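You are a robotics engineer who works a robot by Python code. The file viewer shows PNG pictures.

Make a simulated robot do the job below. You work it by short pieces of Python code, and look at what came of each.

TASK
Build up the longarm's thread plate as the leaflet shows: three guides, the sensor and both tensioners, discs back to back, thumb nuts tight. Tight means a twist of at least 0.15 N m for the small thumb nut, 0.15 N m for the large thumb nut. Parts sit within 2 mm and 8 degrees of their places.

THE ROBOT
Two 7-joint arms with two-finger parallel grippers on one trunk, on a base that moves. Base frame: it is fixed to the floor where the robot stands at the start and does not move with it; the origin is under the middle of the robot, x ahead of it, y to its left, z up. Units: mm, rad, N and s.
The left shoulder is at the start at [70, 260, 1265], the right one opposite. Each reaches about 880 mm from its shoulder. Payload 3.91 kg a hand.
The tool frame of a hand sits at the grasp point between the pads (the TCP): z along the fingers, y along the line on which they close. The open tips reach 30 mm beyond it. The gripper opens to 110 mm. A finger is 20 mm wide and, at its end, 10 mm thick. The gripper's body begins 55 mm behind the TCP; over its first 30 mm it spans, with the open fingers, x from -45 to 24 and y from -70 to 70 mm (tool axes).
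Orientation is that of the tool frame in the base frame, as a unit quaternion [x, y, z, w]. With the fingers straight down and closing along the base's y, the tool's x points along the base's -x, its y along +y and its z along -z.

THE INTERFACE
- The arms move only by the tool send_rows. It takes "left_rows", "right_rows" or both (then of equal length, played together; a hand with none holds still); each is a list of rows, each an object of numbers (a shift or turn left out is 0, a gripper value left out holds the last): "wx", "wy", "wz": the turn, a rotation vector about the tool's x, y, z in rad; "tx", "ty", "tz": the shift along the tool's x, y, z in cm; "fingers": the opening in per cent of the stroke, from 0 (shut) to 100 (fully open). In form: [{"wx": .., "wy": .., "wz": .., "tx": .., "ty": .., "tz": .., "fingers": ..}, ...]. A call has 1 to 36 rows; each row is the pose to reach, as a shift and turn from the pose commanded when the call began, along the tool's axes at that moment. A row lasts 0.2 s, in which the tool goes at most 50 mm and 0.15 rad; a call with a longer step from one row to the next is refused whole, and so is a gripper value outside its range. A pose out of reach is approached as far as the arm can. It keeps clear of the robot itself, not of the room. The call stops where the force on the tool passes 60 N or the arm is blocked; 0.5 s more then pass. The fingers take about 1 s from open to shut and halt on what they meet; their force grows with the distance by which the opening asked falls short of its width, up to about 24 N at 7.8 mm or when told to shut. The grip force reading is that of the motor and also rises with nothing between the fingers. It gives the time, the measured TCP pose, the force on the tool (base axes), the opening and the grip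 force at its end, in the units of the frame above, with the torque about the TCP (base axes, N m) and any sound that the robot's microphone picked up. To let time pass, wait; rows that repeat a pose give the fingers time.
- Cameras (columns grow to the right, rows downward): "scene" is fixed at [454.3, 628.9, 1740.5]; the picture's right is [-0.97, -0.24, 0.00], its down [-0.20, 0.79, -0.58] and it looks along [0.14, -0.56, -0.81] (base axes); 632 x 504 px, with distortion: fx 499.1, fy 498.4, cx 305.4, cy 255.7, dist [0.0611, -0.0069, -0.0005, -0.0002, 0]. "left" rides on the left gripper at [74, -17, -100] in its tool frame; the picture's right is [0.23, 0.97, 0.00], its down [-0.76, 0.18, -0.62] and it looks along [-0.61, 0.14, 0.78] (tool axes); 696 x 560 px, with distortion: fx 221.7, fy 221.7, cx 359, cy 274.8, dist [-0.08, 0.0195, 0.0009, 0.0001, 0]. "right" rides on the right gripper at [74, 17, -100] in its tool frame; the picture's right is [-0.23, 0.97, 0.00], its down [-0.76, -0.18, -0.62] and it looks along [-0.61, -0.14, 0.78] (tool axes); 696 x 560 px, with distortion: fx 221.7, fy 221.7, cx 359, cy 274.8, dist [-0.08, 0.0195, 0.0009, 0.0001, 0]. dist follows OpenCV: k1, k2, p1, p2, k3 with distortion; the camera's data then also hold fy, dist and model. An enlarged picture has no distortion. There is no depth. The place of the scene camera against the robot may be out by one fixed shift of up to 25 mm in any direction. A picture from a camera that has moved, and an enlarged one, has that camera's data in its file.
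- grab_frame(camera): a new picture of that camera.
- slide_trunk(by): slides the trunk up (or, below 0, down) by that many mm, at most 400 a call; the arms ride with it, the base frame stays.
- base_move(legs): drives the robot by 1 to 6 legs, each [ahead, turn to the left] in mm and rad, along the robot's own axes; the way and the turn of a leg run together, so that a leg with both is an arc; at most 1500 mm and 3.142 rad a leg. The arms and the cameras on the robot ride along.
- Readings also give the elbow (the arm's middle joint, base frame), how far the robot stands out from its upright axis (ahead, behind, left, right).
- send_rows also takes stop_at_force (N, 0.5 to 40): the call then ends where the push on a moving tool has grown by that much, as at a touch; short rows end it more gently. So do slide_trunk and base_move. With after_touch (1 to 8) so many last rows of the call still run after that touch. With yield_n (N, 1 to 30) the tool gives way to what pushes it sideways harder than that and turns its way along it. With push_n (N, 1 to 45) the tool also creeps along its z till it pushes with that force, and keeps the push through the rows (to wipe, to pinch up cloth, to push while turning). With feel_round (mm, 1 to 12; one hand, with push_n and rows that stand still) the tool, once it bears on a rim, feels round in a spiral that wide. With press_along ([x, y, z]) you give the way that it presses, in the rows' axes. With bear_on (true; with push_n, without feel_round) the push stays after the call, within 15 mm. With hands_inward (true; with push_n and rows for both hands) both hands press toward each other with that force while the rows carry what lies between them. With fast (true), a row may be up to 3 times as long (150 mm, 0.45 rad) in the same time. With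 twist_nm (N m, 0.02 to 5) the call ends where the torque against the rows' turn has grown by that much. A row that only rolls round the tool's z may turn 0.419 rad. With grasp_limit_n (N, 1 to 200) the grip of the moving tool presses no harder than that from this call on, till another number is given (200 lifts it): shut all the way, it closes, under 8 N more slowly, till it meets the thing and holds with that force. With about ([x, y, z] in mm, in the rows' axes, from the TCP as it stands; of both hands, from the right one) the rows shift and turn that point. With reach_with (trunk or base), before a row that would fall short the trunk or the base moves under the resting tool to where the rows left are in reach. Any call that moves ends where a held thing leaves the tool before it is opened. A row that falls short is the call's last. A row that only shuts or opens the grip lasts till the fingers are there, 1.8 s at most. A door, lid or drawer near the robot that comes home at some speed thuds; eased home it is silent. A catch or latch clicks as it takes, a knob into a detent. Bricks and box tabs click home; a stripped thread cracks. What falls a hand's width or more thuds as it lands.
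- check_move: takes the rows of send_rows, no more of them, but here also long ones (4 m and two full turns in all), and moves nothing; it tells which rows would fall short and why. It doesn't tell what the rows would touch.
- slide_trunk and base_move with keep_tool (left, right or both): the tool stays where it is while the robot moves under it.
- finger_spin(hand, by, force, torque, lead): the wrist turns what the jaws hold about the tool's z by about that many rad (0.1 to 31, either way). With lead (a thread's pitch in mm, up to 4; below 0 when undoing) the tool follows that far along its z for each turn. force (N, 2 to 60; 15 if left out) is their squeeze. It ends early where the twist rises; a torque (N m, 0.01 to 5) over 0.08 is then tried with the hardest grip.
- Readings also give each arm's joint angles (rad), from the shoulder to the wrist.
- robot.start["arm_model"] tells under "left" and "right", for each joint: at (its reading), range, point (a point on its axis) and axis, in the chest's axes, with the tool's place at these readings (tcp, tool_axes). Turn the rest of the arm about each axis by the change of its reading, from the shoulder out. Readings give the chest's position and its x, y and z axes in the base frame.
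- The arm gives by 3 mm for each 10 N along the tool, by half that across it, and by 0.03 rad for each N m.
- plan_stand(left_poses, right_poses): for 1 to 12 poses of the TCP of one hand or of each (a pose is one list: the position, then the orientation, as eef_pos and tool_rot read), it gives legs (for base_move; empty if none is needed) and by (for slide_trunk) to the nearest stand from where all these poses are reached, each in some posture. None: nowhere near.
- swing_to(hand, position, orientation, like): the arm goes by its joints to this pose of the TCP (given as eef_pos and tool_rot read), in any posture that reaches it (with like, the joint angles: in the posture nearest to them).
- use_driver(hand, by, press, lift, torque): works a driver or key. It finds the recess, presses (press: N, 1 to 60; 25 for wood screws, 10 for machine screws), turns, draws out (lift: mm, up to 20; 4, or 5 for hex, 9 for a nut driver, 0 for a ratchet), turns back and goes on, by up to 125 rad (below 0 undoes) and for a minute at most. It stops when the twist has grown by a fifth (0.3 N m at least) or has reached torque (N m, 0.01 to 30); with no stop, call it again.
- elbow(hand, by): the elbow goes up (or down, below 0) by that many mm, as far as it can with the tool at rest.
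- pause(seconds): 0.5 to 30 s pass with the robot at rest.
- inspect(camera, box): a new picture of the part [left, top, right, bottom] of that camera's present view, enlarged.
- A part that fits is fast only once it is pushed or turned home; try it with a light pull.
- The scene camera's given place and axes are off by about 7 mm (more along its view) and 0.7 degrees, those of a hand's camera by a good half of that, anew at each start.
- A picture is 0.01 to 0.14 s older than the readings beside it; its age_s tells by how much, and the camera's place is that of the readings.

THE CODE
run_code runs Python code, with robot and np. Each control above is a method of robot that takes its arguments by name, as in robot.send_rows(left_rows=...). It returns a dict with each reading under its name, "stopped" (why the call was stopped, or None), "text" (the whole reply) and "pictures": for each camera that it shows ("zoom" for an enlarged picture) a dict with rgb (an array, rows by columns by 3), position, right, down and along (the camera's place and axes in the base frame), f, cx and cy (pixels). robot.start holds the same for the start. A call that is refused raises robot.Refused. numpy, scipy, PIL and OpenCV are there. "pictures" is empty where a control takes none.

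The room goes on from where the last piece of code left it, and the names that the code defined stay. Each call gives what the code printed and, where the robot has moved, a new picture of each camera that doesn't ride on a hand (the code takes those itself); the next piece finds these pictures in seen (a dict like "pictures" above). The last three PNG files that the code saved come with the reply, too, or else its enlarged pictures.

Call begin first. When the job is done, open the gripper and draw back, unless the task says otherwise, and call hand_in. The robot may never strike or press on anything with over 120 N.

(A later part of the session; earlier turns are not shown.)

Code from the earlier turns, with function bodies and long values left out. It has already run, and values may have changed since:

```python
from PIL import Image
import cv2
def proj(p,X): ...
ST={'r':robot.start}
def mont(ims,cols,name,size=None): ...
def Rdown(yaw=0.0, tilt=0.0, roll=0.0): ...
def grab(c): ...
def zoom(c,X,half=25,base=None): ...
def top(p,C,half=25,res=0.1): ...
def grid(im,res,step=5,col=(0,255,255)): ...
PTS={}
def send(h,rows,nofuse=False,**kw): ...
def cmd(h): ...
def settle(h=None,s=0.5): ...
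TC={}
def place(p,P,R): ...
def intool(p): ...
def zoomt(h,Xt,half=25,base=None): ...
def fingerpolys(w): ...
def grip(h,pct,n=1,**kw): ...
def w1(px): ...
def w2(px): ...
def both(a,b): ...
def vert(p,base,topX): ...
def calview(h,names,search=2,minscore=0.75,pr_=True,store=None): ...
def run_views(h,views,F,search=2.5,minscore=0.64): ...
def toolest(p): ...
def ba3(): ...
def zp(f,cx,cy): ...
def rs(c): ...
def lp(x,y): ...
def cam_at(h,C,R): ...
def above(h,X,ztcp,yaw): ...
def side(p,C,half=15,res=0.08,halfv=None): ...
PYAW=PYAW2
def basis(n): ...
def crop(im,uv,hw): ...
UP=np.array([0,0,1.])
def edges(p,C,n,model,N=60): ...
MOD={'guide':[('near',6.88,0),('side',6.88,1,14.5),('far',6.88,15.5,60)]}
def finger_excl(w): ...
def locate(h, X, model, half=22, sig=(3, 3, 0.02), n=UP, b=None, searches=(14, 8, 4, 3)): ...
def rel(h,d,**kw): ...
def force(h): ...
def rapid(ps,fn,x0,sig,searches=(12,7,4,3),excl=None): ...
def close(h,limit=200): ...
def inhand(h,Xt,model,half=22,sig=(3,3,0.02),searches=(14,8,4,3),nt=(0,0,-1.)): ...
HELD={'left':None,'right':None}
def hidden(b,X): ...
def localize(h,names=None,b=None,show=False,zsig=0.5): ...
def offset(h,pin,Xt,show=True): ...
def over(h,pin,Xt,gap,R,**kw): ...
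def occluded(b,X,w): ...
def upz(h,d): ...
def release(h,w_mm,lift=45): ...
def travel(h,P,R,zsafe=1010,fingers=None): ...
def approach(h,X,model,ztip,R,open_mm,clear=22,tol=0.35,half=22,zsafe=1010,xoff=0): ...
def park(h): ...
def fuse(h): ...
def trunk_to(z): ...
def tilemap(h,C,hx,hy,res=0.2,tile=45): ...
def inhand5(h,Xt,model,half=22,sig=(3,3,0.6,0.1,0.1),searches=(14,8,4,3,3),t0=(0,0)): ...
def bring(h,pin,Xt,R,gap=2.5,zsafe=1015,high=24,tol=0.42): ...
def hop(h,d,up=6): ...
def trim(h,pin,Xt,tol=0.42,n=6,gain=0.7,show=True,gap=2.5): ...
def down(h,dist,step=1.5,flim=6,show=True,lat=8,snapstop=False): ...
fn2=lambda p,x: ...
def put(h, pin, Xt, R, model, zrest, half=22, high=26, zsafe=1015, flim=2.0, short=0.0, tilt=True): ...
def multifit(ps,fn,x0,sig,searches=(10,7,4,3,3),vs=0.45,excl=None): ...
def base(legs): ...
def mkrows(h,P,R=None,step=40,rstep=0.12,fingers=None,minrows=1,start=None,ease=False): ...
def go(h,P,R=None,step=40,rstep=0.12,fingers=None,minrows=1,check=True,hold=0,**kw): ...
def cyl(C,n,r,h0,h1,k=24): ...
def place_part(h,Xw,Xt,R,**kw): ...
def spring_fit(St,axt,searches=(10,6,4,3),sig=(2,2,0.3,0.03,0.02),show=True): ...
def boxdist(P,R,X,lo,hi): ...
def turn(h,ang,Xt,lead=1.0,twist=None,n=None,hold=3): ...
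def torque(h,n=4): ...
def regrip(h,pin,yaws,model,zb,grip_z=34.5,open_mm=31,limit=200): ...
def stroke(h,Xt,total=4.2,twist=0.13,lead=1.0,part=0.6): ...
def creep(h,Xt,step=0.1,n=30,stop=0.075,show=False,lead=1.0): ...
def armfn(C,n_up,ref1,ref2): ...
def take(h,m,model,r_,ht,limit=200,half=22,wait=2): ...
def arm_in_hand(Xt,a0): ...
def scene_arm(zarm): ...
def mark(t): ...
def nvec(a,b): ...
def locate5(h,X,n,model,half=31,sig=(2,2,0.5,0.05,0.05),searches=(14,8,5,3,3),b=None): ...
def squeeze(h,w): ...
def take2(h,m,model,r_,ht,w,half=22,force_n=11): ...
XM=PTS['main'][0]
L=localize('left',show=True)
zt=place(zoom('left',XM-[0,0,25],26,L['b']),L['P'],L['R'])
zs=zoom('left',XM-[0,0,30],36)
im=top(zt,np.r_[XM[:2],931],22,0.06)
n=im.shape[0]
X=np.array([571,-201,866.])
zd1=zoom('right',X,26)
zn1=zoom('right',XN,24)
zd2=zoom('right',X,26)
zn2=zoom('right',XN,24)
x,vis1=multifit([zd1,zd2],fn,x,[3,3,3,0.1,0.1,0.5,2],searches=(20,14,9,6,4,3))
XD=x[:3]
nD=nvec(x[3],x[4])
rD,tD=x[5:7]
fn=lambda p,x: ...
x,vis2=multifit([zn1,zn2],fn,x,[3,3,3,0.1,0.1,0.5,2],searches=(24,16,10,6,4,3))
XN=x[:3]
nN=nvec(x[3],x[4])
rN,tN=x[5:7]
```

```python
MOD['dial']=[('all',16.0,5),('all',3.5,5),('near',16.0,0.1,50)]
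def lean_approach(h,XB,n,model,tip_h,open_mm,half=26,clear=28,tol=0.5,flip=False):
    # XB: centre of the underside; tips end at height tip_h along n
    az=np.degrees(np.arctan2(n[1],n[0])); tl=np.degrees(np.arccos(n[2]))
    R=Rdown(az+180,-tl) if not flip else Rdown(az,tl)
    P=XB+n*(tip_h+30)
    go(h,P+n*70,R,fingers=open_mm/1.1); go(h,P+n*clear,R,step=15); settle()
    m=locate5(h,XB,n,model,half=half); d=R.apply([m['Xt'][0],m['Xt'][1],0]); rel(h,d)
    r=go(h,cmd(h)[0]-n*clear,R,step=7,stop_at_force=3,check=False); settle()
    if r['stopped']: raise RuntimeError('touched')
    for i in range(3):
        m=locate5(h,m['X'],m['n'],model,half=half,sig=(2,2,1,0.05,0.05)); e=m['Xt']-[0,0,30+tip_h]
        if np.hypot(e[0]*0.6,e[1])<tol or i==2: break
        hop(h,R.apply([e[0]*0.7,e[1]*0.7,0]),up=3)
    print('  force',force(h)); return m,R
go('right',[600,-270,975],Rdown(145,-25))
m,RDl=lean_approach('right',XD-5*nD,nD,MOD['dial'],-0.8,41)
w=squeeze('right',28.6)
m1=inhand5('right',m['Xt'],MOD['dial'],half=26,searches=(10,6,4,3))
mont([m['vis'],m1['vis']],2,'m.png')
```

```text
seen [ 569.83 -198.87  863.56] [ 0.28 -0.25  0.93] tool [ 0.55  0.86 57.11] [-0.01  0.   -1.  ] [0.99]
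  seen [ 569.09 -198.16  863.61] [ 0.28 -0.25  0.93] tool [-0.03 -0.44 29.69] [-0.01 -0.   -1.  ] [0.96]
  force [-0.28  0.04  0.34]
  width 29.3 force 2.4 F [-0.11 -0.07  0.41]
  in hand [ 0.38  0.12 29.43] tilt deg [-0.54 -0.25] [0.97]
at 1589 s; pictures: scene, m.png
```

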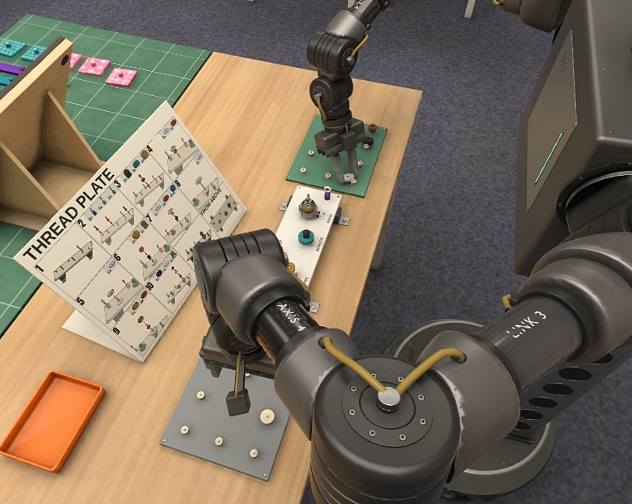

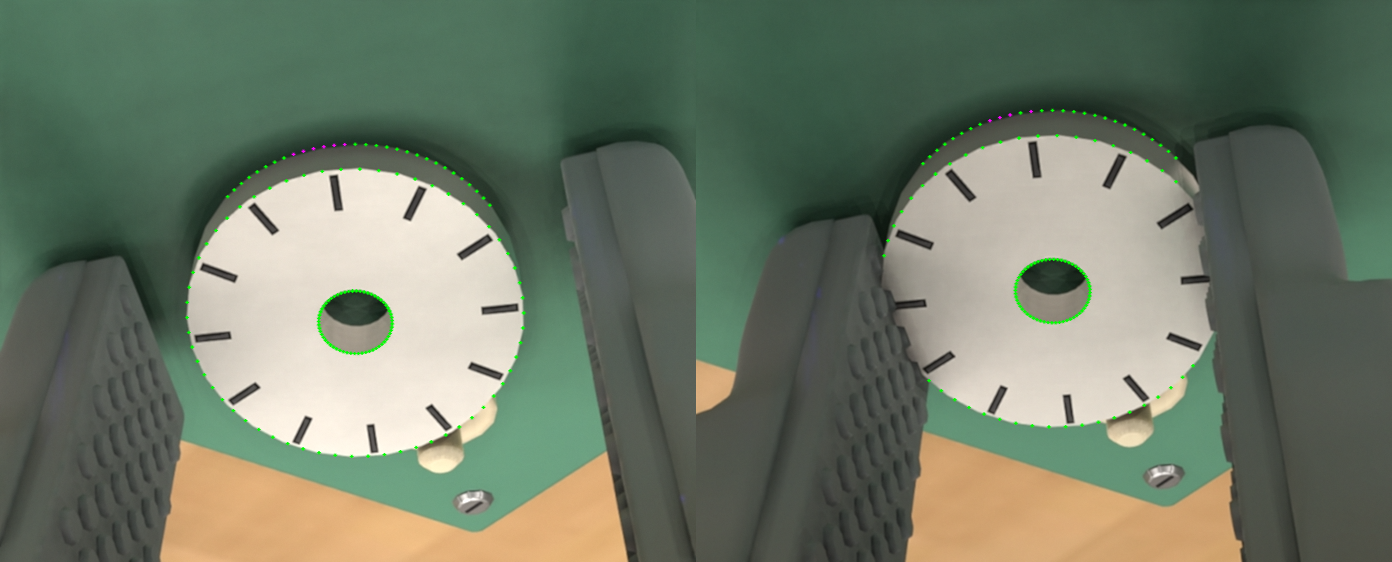

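```python
w=squeeze('right',25.3); Xt=m1['Xt']; HELD['right']=(Xt,16,5)
rel('right',nD*8,step=2); rel('right',[0,0,20],step=5); settle()
place_part('right',[590,-210,905],Xt,Rdown(150),step=8,rstep=0.05); settle()
m3=inhand5('right',Xt,MOD['dial'],half=26,searches=(10,6,4,3)); Xt=m3['Xt']
th=np.radians(np.arange(0,360,0.5)); z=m3['z']; C=Xt+[0,0,-5]
pts=C+13.3*np.c_[np.cos(th),np.sin(th),0*th]; uv=proj(z,pts).astype(np.float32); val=cv2.remap(z['rgb'].mean(2).astype(np.float32),uv[None,:,0],uv[None,:,1],cv2.INTER_LINEAR)[0]
ok=np.abs(np.sin(th))<0.7; dark=(np.median(val[ok])-val).clip(0)*ok; ph=np.degrees(np.angle((dark**2*np.exp(12j*th)).sum()))/12; print('marks at tool angle',ph)
yawD=180+PYAW+ph; d=Rdown(yawD).apply([np.cos(np.radians(ph)),np.sin(np.radians(ph)),0]); print(yawD,np.degrees(np.arctan2(d[1],d[0])))
go('right',[620,-160,998],Rdown(yawD),step=12)
zb=put('right','main',Xt,Rdown(yawD),MOD['dial'],932.5,half=26,high=16,zsafe=996,flim=1.5)
```

```text
width 29.3 force 11.3 F [-0.01  0.02  0.37]
  in hand [ 0.48  0.12 29.4 ] tilt deg [-0.72 -0.28] [0.99]
marks at tool angle 7.528053143814678
183.95898002793564 -3.569073115879039
  loc ['s1', 's2', 's3', 's4'] shift [-0.82  0.23  0.16 -0.01  0.23 -0.28] res [0.44 0.49 0.52 0.28]
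  pin top - part bottom [  0.59  -0.72 -16.2 ]
  trim [-0.17 -0.1  -2.66] ['s1', 's3']
  in hand [ 0.51  0.11 29.38] tilt deg [-0.84 -0.35] [0.91]
   z 976.0 read 976.7 [ 0.35 -0.21  0.05] 29.3
   z 964.7 read 964.7 [ 0.1   0.07 -0.17] 29.3
   z 962.7 read 963.8 [-0.09 -0.2   1.24] 29.3
   z 961.7 read 962.4 [-0.52 -0.02  3.24] 29.3
  part bottom at 933.3708506312322 want 932.5 lateral [-0.22 -0.02]
  in hand [ 0.5   0.12 29.45] tilt deg [-0.94 -0.4 ] [0.88]
at 1616 s; pictures: scene, m.png
```

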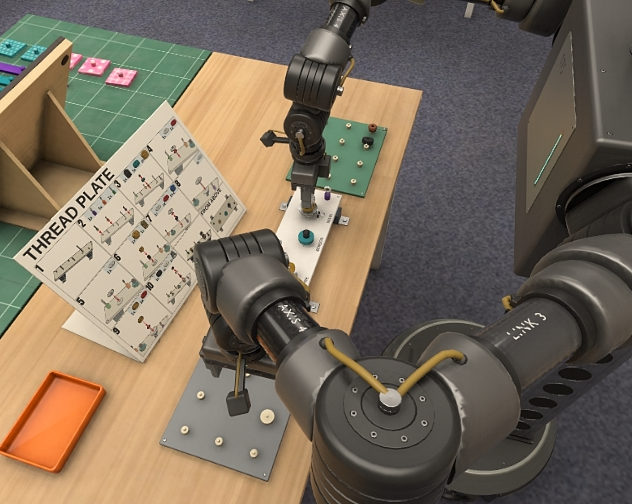

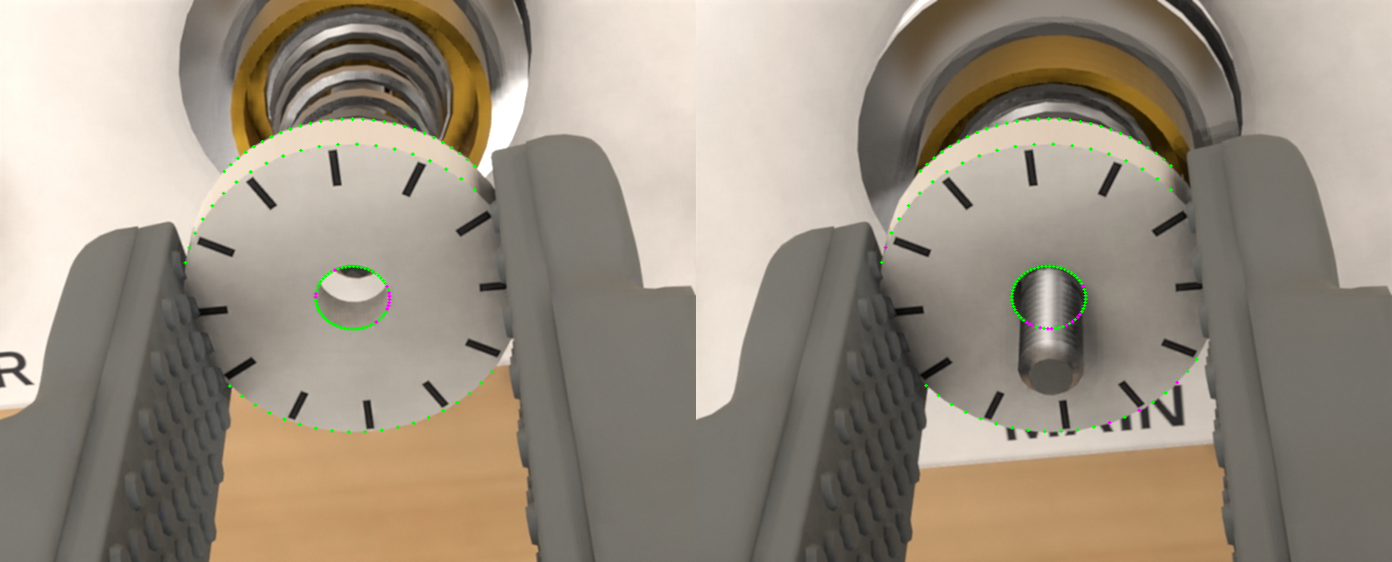

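```python
upz('right',1.4); release('right',40,50)
MOD['knut']=[('all',14.72,14),('all',3.5,14),('near',14.72,4.1,60)]
go('right',[590,-200,1015],Rdown(130)); go('right',[550,-340,985],Rdown(80,-15))
m,RN=lean_approach('right',XN-14*nN,nN,MOD['knut'],4.0,38)
w=squeeze('right',26.5)
m1=inhand5('right',m['Xt'],MOD['knut'],half=26,searches=(10,6,4,3))
br=lambda v:np.clip(v.astype(float)*1.4,0,255).astype(np.uint8)
mont([br(m['vis']),br(m1['vis'])],2,'m.png')
```

```text
z 963.1 read 963.3 [ 0.09 -0.12  0.68]
  seen [ 546.37 -333.6   860.8 ] [-0.08 -0.32  0.94] tool [ 0.33 -0.09 62.24] [-0.01 -0.01 -1.  ] [0.76]
  seen [ 546.27 -333.94  860.73] [-0.07 -0.3   0.95] tool [ 0.11  0.   33.61] [-0.03 -0.02 -1.  ] [0.54]
  force [ 0.   -0.14 -0.19]
  width 27.6 force 3.2 F [ 0.19 -0.27  0.35]
  in hand [-0.42  0.47 33.54] tilt deg [ 0.99 -3.02] [0.74]
at 1630 s; pictures: scene, m.png
```

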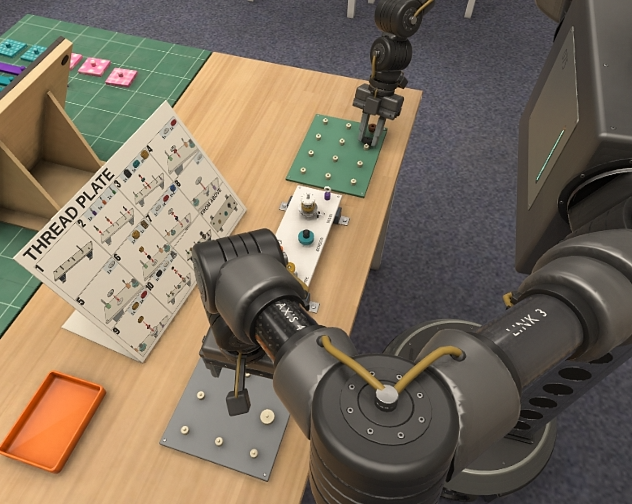

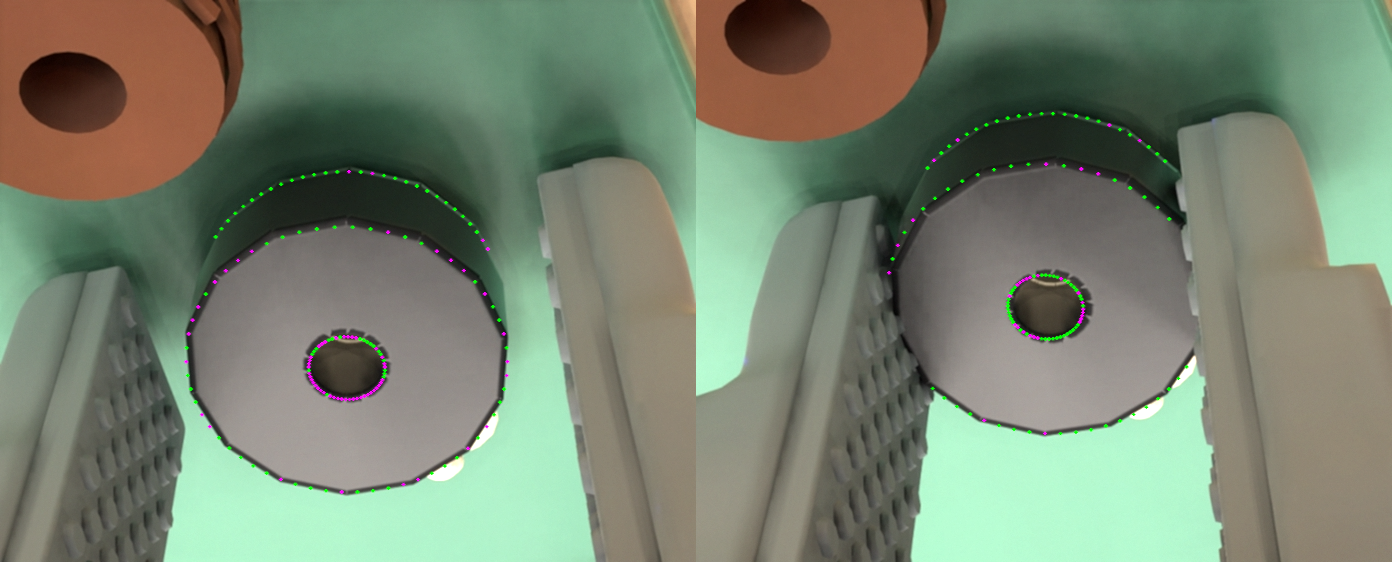

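```python
close('right',200); Xt=m1['Xt']*[1,0,1]; HELD['right']=(Xt,15,14)
rel('right',nN*8,step=2); rel('right',[0,0,25],step=5); settle()
place_part('right',[590,-290,905],Xt,Rdown(90),step=10,rstep=0.05); settle(); print(ST['r']['right_grip_width'])
def poly_edges(p,C,n,phi,R,h,which):
    a,b_,n=basis(n); d=p['position']-C; d=d-n*(d@n); u=d/np.linalg.norm(d); X=[];T=[]
    for k in which:
        v0,v1=[R*(np.cos(phi+j*2*np.pi/14)*a+np.sin(phi+j*2*np.pi/14)*b_) for j in(k,k+1)]
        t=np.linspace(.15,.85,5)[:,None]; X.append(C+n*h+v0+(v1-v0)*t); T.append(np.tile((v1-v0)/np.linalg.norm(v1-v0),(5,1)))
    return np.vstack(X),np.vstack(T)
def nut_fit(h,Xt,R0=15.0,half=24,zs=0.4):
    z=intool(zoomt(h,np.array(Xt)+[0,0,-9],half)); best=None; a,b_,_=basis([0,0,-1]); u=TC[h][0]*[1,1,0]; u=u/np.linalg.norm(u)
    for phi in np.radians(np.arange(0,25.7,5.14)):
        mid=[(np.cos(phi+(k+.5)*2*np.pi/14)*a+np.sin(phi+(k+.5)*2*np.pi/14)*b_)@u for k in range(14)]
        near=[k for k in range(14) if mid[k]>0.55]; far=[k for k in range(14) if mid[k]<-0.3]
        def fn(p,x):
            n=[x[3],x[4],-1]; A=[poly_edges(p,x[:3],n,x[5],x[6],4.35,near),poly_edges(p,x[:3],n,x[5],x[6],13.65,far),poly_edges(p,x[:3],n,x[5],x[6]-0.5,14,near+far)]
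            return np.vstack([q[0] for q in A]),np.vstack([q[1] for q in A])
        x,g,vis=rapid(z,fn,np.r_[Xt,0,0,phi,R0],[2,2,zs,0.05,0.03,0.1,0.05],(6,4,3,2),excl=finger_excl(ST['r'][h+'_grip_width']))
        if best is None or g[0]>best[1]: best=(x,g[0],vis[0])
    x=best[0]; print('  nut',x[:3],'tilt',np.degrees(x[3:5]),'phi',np.degrees(x[5]).round(1),'R',x[6].round(2),best[1]); return best
x,g,v=nut_fit('right',Xt+[0.3,0.1,0])
Image.fromarray(br(v)).save('m.png')
```

```text
closed: width 27.0 force 22.5 F [ 0.22 -0.07  0.58]
27.0
  nut [-0.58  0.17 33.5 ] tilt [ 1.63 -0.06] phi 9.2 R 15.0 0.72
at 1639 s; pictures: scene, m.png
```

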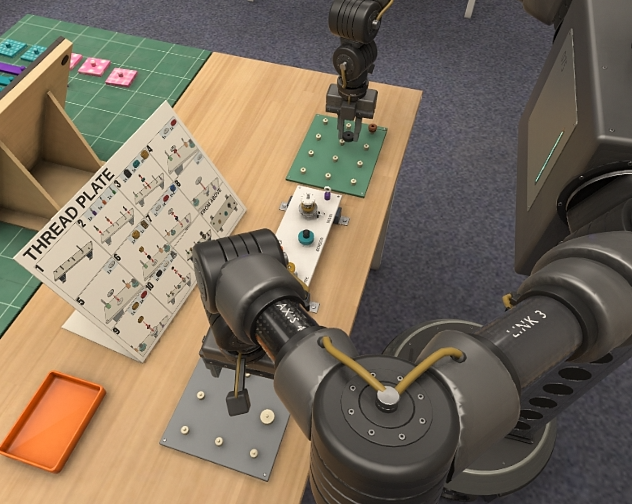

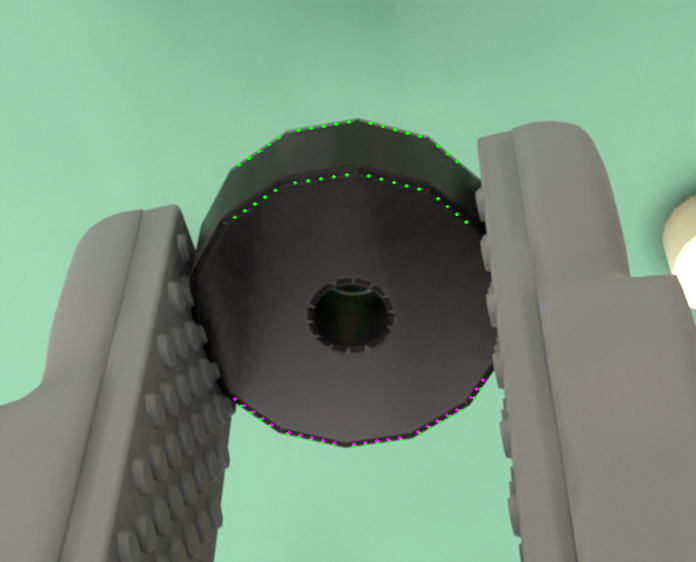

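```python
Xt=np.array([-0.42,0.16,33.5]); HELD['right']=(Xt,15,14)
go('right',[620,-180,1003],Rdown(170),step=14); go('right',[630,-70,1003],Rdown(240),step=14)
e,L=bring('right','main',Xt,Rdown(240),high=16,zsafe=1000,tol=0.35); print(ST['r']['right_joint angles'])
x,g,v=nut_fit('right',Xt)
if np.hypot(e[0],e[1])<0.6 and np.linalg.norm(x[:2]-Xt[:2])<0.6:
    o=down('right',-e[2]+12,step=0.9,flim=2.5,lat=6)
e,L=offset('right','main',Xt); x,g,v2=nut_fit('right',Xt)
mont([br(v),br(v2)],2,'m.png')
```

```text
loc ['s1'] shift [-0.12 -0.23  0.1  -0.07  0.03 -0.01] res [0.14]
  pin top - part bottom [  0.19  -0.27 -16.03]
  trim [ 0.48 -0.23 -2.66] ['s1', 's2']
  trim [-0.19  0.1  -2.22] ['s1', 's2']
[1.778, 0.045, -2.084, 1.616, -1.058, 0.188, -1.056]
  nut [-0.86  0.1  33.58] tilt [2.48 0.  ] phi 9.8 R 14.99 0.87
   z 982.7 read 982.7 [0.55 0.88 0.35] 27.0
   z 976.5 read 976.3 [-0.93  0.97 -0.22] 27.0
   z 975.6 read 976.3 [-0.81 -0.15  2.83] 27.0
  loc ['s1', 's2'] shift [-0.16 -0.21  0.   -0.04  0.04  0.03] res [0.24 0.29]
  pin top - part bottom [ 0.17 -0.09  8.4 ]
  nut [-0.63  0.07 33.66] tilt [1.04 0.04] phi 9.6 R 14.98 0.87
at 1666 s; pictures: scene, m.png
```

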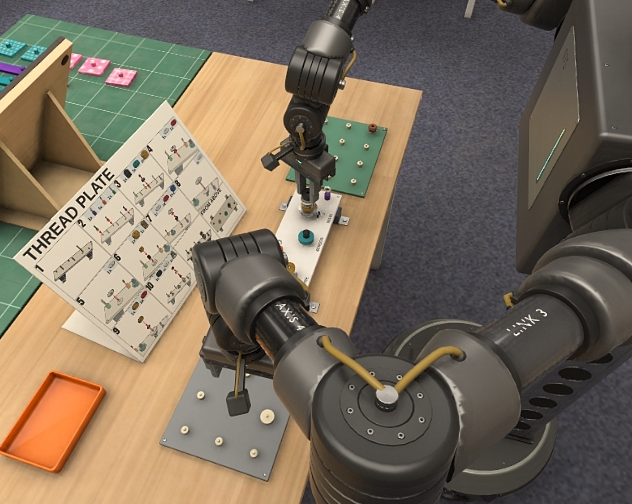

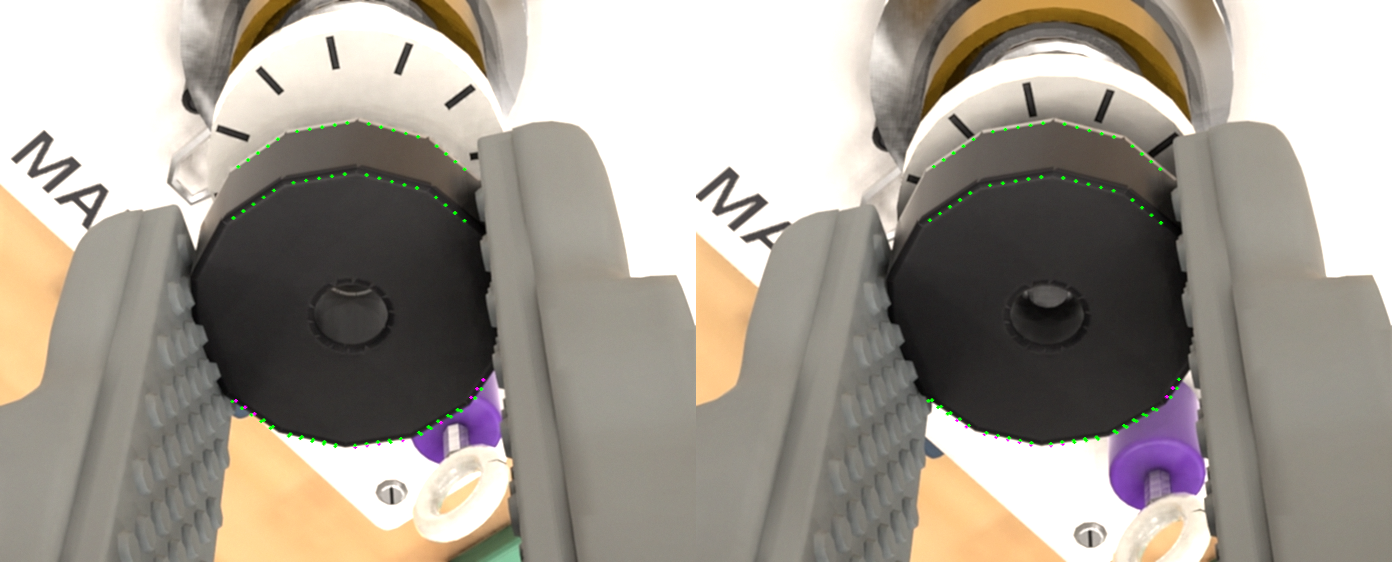

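```python
Xt=np.array([-0.5,0.1,33.6])
o=down('right',0.8,step=0.8,flim=8)
for i in range(4):
    r=turn('right',0.9,Xt,n=9)
    if r['stopped'] or np.linalg.norm(force('right'))>12 or r['right_wrist_torque'][2]>0.12: break
e,L=offset('right','main',Xt); x,g,v2=nut_fit('right',Xt)
Image.fromarray(br(v2)).save('m.png')
```

```text
z 974.8 read 976.3 [-0.67  0.04  2.92] 27.0
   t 1669.4 pos [631.2, -48.6, 976.1] F [-0.8   1.64  3.26] T [0.02, 0.02, -0.01] w 27.0 j7 -0.209
   t 1671.9 pos [631.6, -49.3, 975.3] F [-1.06  1.85  2.88] T [-0.02, 0.0, -0.01] w 27.0 j7 0.656
   t 1674.4 pos [631.2, -49.5, 975.2] F [-0.59  2.07  4.03] T [0.0, -0.01, -0.02] w 27.0 j7 1.566
   t 1676.9 pos [630.3, -48.7, 975.7] F [-0.6   1.41  4.45] T [-0.02, 0.01, -0.01] w 27.0 j7 2.459
  loc ['s1', 's2'] shift [-0.18  0.28  0.14  0.04 -0.02 -0.07] res [0.46 0.48]
  pin top - part bottom [0.   0.05 9.5 ]
  nut [-0.63  0.04 33.71] tilt [0.66 0.31] phi 9.5 R 14.99 0.92
at 1677 s; pictures: scene, m.png
```

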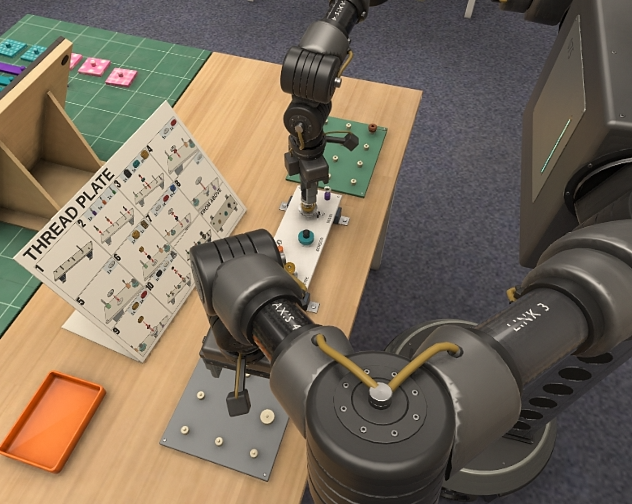

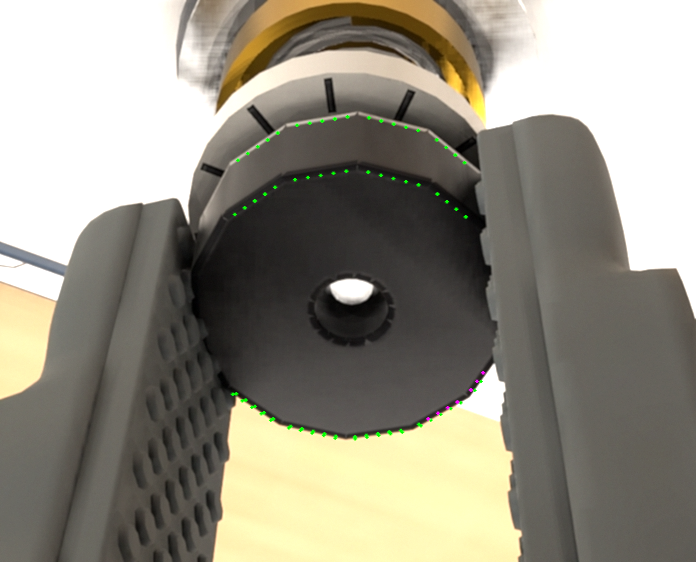

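```python
def yaw_now(h):
    d=cmd(h)[1].apply([-1,0,0]); return np.degrees(np.arctan2(d[1],d[0]))%360
def regrip_r(zb,back=225):
    y0=yaw_now('right'); F=force('right')
    if F[2]>2: upz('right',F[2]*0.35)
    grip('right',39/1.1); HELD['right']=None; settle()
    X=np.r_[PTS['main'][0][:2],zb]
    for y in [y0+back/2,y0+back]: go('right',X+[0,0,34],Rdown(y),rstep=0.14)
    settle()
    for i in range(3):
        L=localize('right'); e=X+[0,0,34]-L['P']
        if np.hypot(e[0],e[1])<0.45 or i==2: break
        hop('right',[0.7*e[0],0.7*e[1],0],up=3)
    z=place(zoom('right',X+[0,0,9],24,L['b']),L['P'],L['R']); x,g,vis=rapid(z,lambda p,x: edges(p,x,UP,MOD['knut']),X,(0.05,0.05,2),(8,5,3,3),excl=finger_excl(39))
    print('  centre',e,L['used'],'nut bottom seen at',round(x[2],2),g)
    close('right'); return L['R'].inv().apply(X-L['P'])
zb=941.8; hit=False
for k in range(7):
    Xt=regrip_r(zb); Ts=[]
    for i in range(5):
        ang=np.pi/4; n=8; rows=[dict(wz=ang*j/n,tz=ang/2/np.pi*j/n/10) for j in range(1,n+1)]
        r=send('right',rows,nofuse=True,about=[float(v) for v in Xt],twist_nm=0.18); zb-=0.125
        T,s=torque('right',4); Ts.append(round(float(T[2]),3))
        if r['stopped'] or T[2]>0.05 or np.linalg.norm(force('right'))>10: hit=True; break
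    print('  stroke',k,Ts,force('right'),ST['r']['right_grip_width'],round(zb,2))
    if hit: break
x,g,v2=nut_fit('right',Xt); Image.fromarray(br(v2)).save('m.png'); print(yaw_now('right'))
```

```text
z 975.8 read 975.7 [-0.96  2.38  0.65]
  centre [-0.22 -0.23 -0.27] ['s2'] nut bottom seen at 941.7 [0.62]
  closed: width 27.2 force 23.8 F [-0.19 -0.48  0.68]
  stroke 0 [-0.02, -0.028, -0.002, -0.01, 0.005] [2.53 0.53 1.31] 27.2 941.17
  centre [-0.22  0.25 -1.  ] ['s2'] nut bottom seen at 941.19 [0.7]
  closed: width 27.2 force 23.8 F [-1.03  2.26  0.32]
  stroke 1 [0.025, 0.02, 0.015, 0.022, -0.035] [-0.65 -0.77  0.61] 27.2 940.55
  centre [ 0.03  0.27 -0.27] ['main', 's2'] nut bottom seen at 940.16 [0.71]
  closed: width 27.2 force 24.0 F [-0.85  0.37  0.  ]
  stroke 2 [-0.02, -0.018, -0.003, -0.01, -0.005] [-0.46 -0.92  0.28] 27.2 939.92
  centre [-0.36  0.1  -0.11] ['main', 's2'] nut bottom seen at 939.77 [0.69]
  closed: width 27.2 force 24.2 F [-1.43  0.56  0.1 ]
  stroke 3 [0.033, 0.005, -0.025, -0.018, -0.008] [ 0.71 -3.31  0.42] 27.2 939.3
  centre [ 0.34  0.25 -0.3 ] ['main', 's2'] nut bottom seen at 939.04 [0.73]
  closed: width 27.1 force 24.3 F [-0.13 -0.18  0.24]
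  stroke 4 [-0.028, -0.015, 0.018, 0.038, 0.025] [-3.31 -1.65  0.07] 27.1 938.67
  centre [-0.6   0.14 -0.15] ['main', 's2'] nut bottom seen at 938.41 [0.78]
  closed: width 27.1 force 24.1 F [-0.07  0.25  0.13]
  STOP: stopped in row 8 (right hand): the torque grew by the amount asked; the commanded pose is now the measured one
  stroke 5 [-0.02, 0.048, 0.01] [-0.78 -0.91  0.46] 27.1 938.3
  nut [-0.05  0.02 34.14] tilt [ 0.85 -0.01] phi 22.2 R 15.0 0.78
128.3047723858723
at 1861 s; pictures: scene, m.png
```

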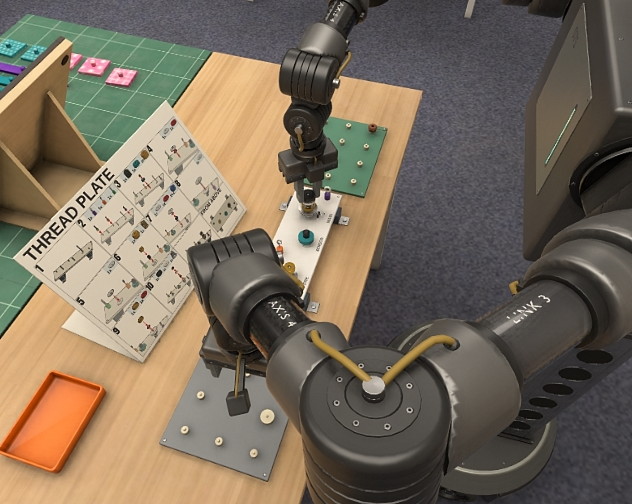

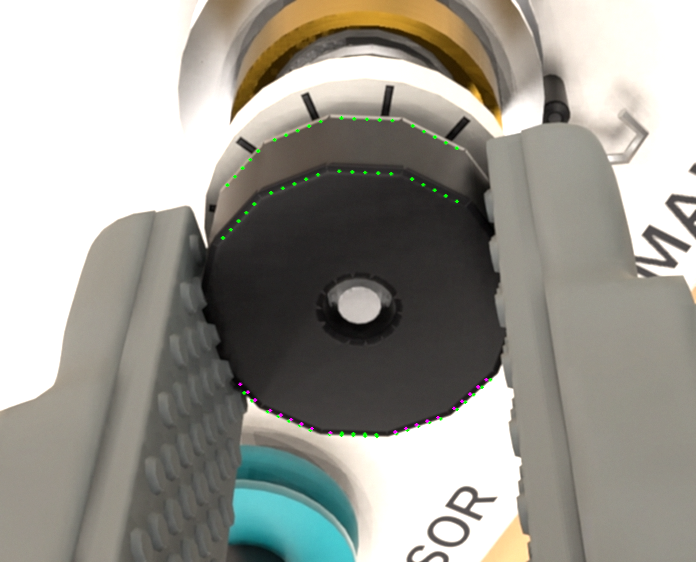

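```python
r=robot.pause(seconds=0.5)
print(r['text'])
print(Xt, zb, yaw_now('right'))
```

```text
t: 1861.5
left_eef_pos: [600.7, 400.8, 1049.1]
left_tool_rot: [0.706, 0.708, -0.001, 0.0]
left_wrist_force: [0.6, -0.2, 0.7]
left_mean force: [0.22, -0.11, 0.01]
left_wrist_torque: [-0.01, 0.0, 0.02]
left_grip_width: 110.0
left_finger_force: 0.0
left_joint angles: [1.868, 0.937, -2.086, 1.88, -1.258, 0.086, 0.911]
left_elbow: [431.4, 551.9, 1385.6]
right_eef_pos: [632.0, -47.6, 971.9]
right_tool_rot: [0.9, -0.436, 0.001, -0.002]
right_wrist_force: [-1.5, -1.4, 0.0]
right_mean force: [-0.48, -0.94, 0.22]
right_wrist_torque: [-0.02, 0.0, 0.05]
right_grip_width: 27.1
right_finger_force: 23.8
right_joint angles: [1.59, 0.073, -1.946, 1.531, -1.196, 0.031, 0.791]
right_elbow: [568.9, -260.0, 1321.7]
trunk travel left (down, up): [-837.0, 103.0]
robot x, y, heading: [120.7, -2.2, -0.002]
stands out: [569.0, 284.0, 630.0, 330.0]
chest position: [121.3, -0.2, 1327.5]
chest axes: [[1.0, -0.0015, -0.0001], [0.0015, 1.0, -0.0001], [0.0001, 0.0001, 1.0]]
[-0.05 -0.76 34.15] 938.3 128.3047723858723
at 1862 s; pictures: scene
```

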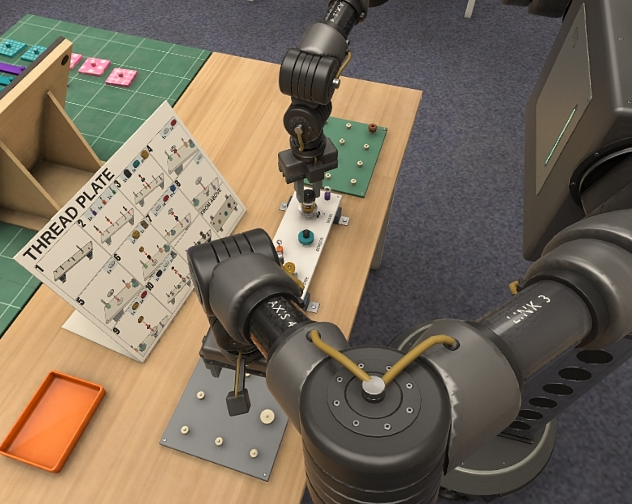

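```python
print(torque('right',6))
ok=creep('right',Xt,step=0.1,n=16,stop=0.17,show=True)
print(ok, yaw_now('right'))
```

```text
(array([-0.  , -0.01,  0.02]), array([0.02, 0.02, 0.01]))
   j7 0.887 Tz 0.070 F [2.56 0.11 0.92] w 27.1 z 971.9
   j7 0.977 Tz 0.068 F [-0.23 -0.8   0.23] w 27.1 z 971.9
   j7 1.084 Tz 0.065 F [-0.6  -0.48  0.37] w 27.1 z 971.8
   j7 1.18 Tz 0.085 F [-0.73 -0.73  0.18] w 27.1 z 971.4
   j7 1.295 Tz 0.080 F [ 2.04 -1.72  0.78] w 27.1 z 971.4
   j7 1.388 Tz 0.103 F [ 1.84 -2.09  1.11] w 27.1 z 971.4
   j7 1.484 Tz 0.083 F [ 2.23 -2.28  0.42] w 27.1 z 971.4
   j7 1.569 Tz 0.113 F [ 0.73 -2.59 -0.22] w 27.1 z 971.4
   j7 1.689 Tz 0.315 F [ 2.41 -1.98  0.18] w 27.1 z 971.4
   [0.07, 0.068, 0.065, 0.085, 0.08, 0.103, 0.083, 0.113, 0.315]
True 76.73885849957385
at 1894 s; pictures: scene
```

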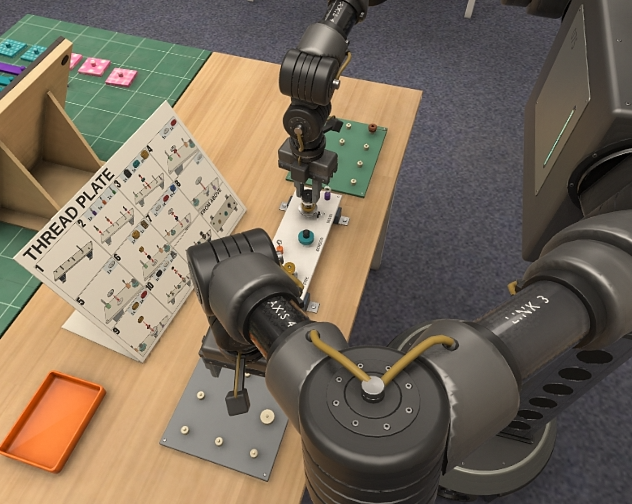

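```python
print(torque('right',8))
print([ (k,v) for k,v in ST['r'].items() if 'sound' in k.lower() or 'hear' in k.lower()])
print(ST['r']['text'])
```

```text
(array([0.  , 0.02, 0.3 ]), array([0.02, 0.03, 0.02]))
[]
t: 1898.3
left_eef_pos: [600.5, 401.1, 1048.7]
left_tool_rot: [0.706, 0.708, -0.001, 0.0]
left_wrist_force: [-0.3, 0.2, 0.4]
left_mean force: [-0.04, 0.71, -0.39]
left_wrist_torque: [-0.02, -0.04, -0.03]
left_grip_width: 110.0
left_finger_force: 0.2
left_joint angles: [1.873, 0.937, -2.086, 1.881, -1.262, 0.089, 0.913]
left_elbow: [431.1, 546.8, 1385.1]
right_eef_pos: [631.2, -48.3, 971.4]
right_tool_rot: [-0.624, 0.781, -0.001, -0.001]
right_wrist_force: [2.7, -2.4, -0.6]
right_mean force: [2.45, -1.89, 0.25]
right_wrist_torque: [0.01, 0.04, 0.31]
right_grip_width: 27.1
right_finger_force: 23.7
right_joint angles: [1.604, 0.066, -1.963, 1.534, -1.185, 0.047, 1.691]
right_elbow: [572.2, -256.6, 1327.2]
trunk travel left (down, up): [-837.0, 103.0]
robot x, y, heading: [120.7, -2.3, -0.002]
stands out: [570.0, 284.0, 630.0, 330.0]
chest position: [121.5, 0.1, 1326.0]
chest axes: [[1.0, -0.0015, -0.0008], [0.0015, 1.0, 0.0001], [0.0008, -0.0001, 1.0]]
at 1898 s; pictures: scene
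```

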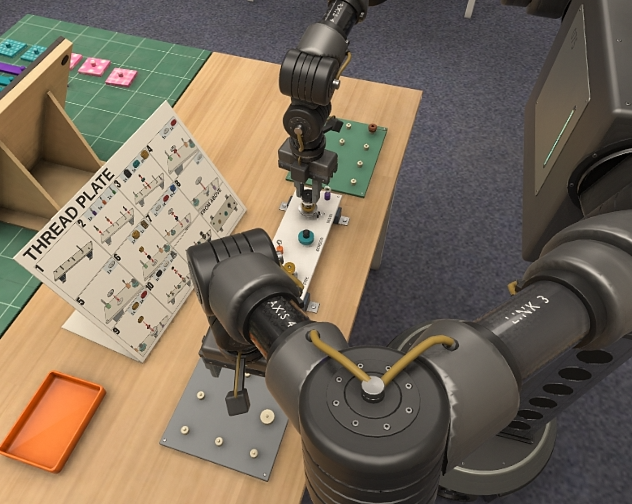

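```python
release('right',42,55)
settle()
print(ST['r']['right_eef_pos'],force('right'))
print(PTS)
```

```text
[630.0, -46.2, 1026.2] [-0.3  -0.04  0.06]
{'f1': (array([654.71, 400.86, 871.4 ]), np.float64(9.475220759705813)), 'f2': (array([646.74, 273.12, 871.43]), np.float64(9.460801817461766)), 'teal': (array([586.96, 313.61, 867.9 ]), np.float64(16.956295460290143)), 'bnut': (array([633.43, 318.84, 871.85]), np.float64(10.955574084044551)), 'f3': (array([ 617.72, -193.8 ,  871.81]), np.float64(9.468455240981074)), 'blue': (array([ 660.96, -372.29,  870.1 ]), np.float64(3.507071862494122)), 'spacer': (array([ 585.36, -286.07,  866.14]), np.float64(7.025829202236197)), 'brown': (array([ 541.82, -381.5 ,  880.1 ]), np.float64(3.536110787563423)), 'pre': (array([625.51, 125.15, 922.31]), np.float64(1.9909584436424934)), 'or': (array([662.25,  71.74, 898.09]), np.float64(1.694855771643378)), 'sen': (array([615.54,  28.71, 916.63]), np.float64(1.6107078487615558)), 'main': (array([630.83, -48.44, 951.31]), np.float64(1.995723502088636)), 'pu': (array([ 599.35, -102.59,  898.36]), np.float64(1.6195328693374718)), 'gr': (array([662.9 , 177.92, 898.05]), np.float64(1.665975138238909)), 's1': (array([ 669.35, -119.94,  888.45]), np.float64(2.6461365839509416)), 's2': (array([ 575.61, -114.05,  888.54]), np.float64(2.64344905128152)), 's3': (array([688.93, 193.31, 888.16]), np.float64(2.6585882000769696)), 's4': (array([595.1 , 199.14, 888.18]), np.float64(2.6540561337089))}
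at 1901 s; pictures: scene
```

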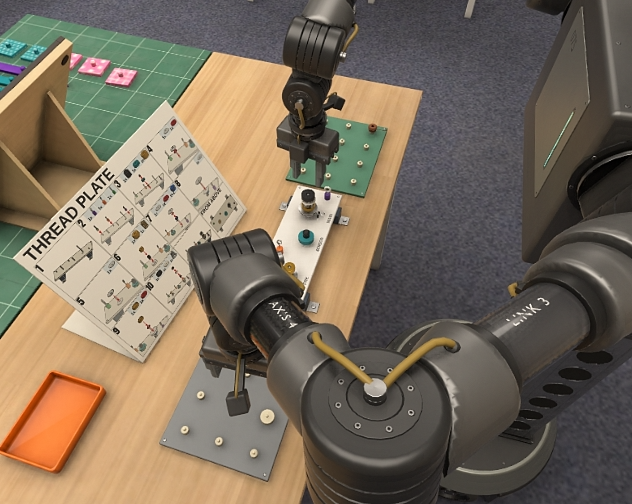

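```python
grip('right',100)
park('right')
go('left',[625,100,1030],Rdown(-100)); go('left',[610,70,990],Rdown(-90,-40)); settle()
b=grab('left')
z1=zoom('left',[630.8,-48.4,922],42,b)
z2=zoom('left',[625,-48.4,895],28,b)
z3=zoom('left',[630.8,-48.4,942],22,b)
z4=zoom('left',[615.5,28.7,900],30,b)
mont([z1['rgb'],z2['rgb'],z3['rgb'],z4['rgb']],2,'m.png')
Image.fromarray(b['rgb']).save('l.png')
```

```text
at 1909 s; pictures: scene, m.png, l.png
```

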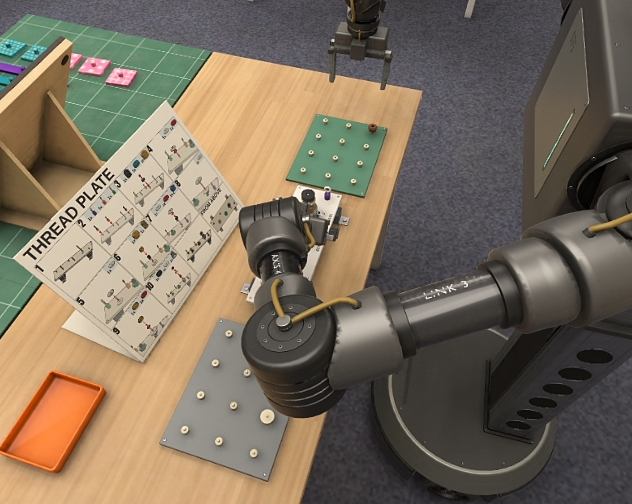

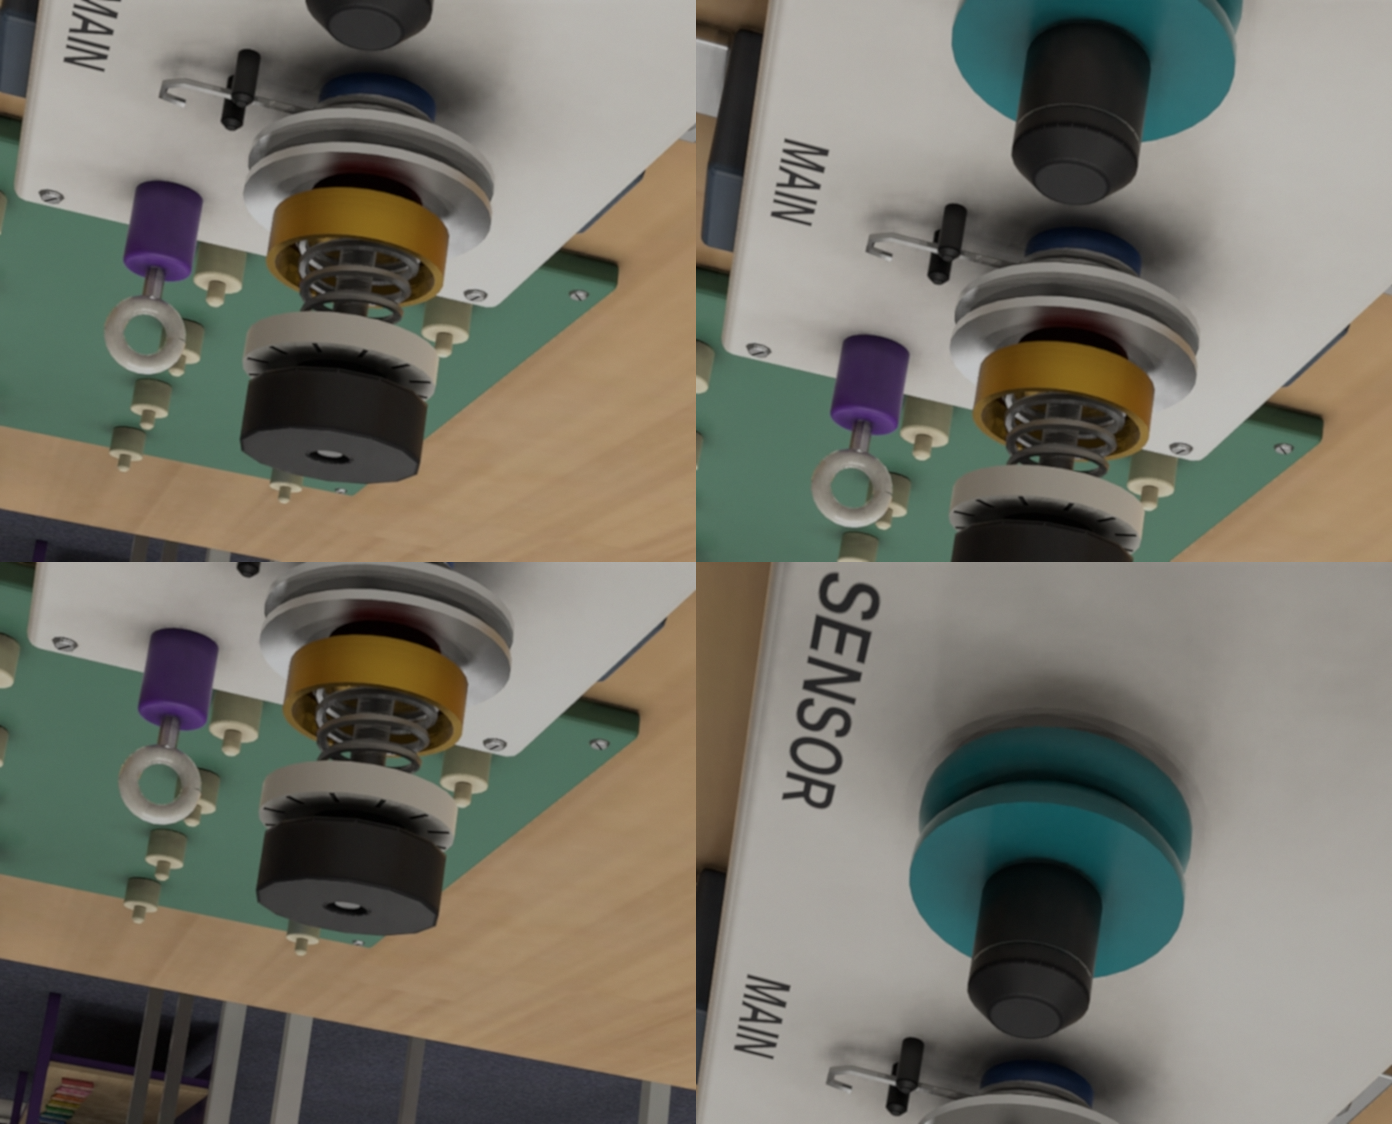

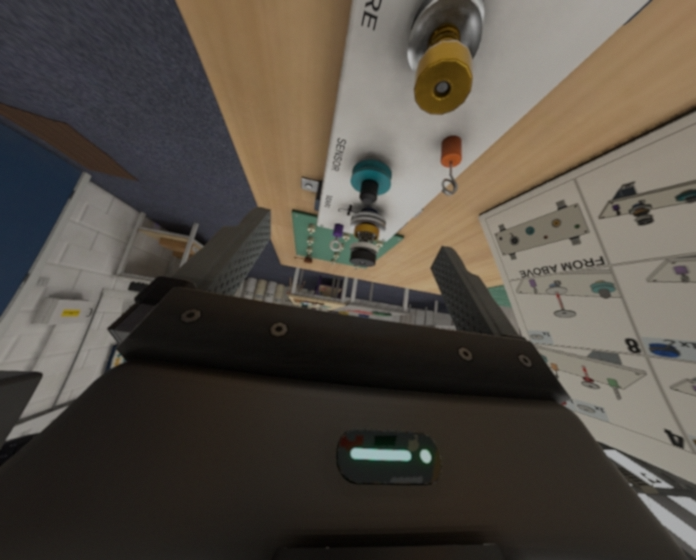

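```python
go('left',[615,110,1030],Rdown(-90,-20))
go('left',[612,235,1020],Rdown(-90,-35))
go('left',[612,240,985],Rdown(-90,-40)); settle()
b=grab('left')
z1=zoom('left',[625.5,125.15,905],28,b)
z2=zoom('left',[662.9,177.9,900],25,b)
z3=zoom('left',[662.25,71.7,900],25,b)
z4=zoom('left',[630,40,900],110,b)
mont([np.rot90(z['rgb'],2).copy() for z in (z1,z2,z3,z4)],2,'m.png')
go('left',[612,260,1040],Rdown(-90,-20))
park('left')
s1=robot.inspect(camera='scene',box=[10,95,250,365])['pictures']['zoom']['rgb']
Image.fromarray(s1).save('leaf.png')
s2=robot.inspect(camera='scene',box=[230,100,410,330])['pictures']['zoom']['rgb']
Image.fromarray(s2).save('pl.png')
```

```text
at 1915 s; pictures: scene, m.png, leaf.png, pl.png
```

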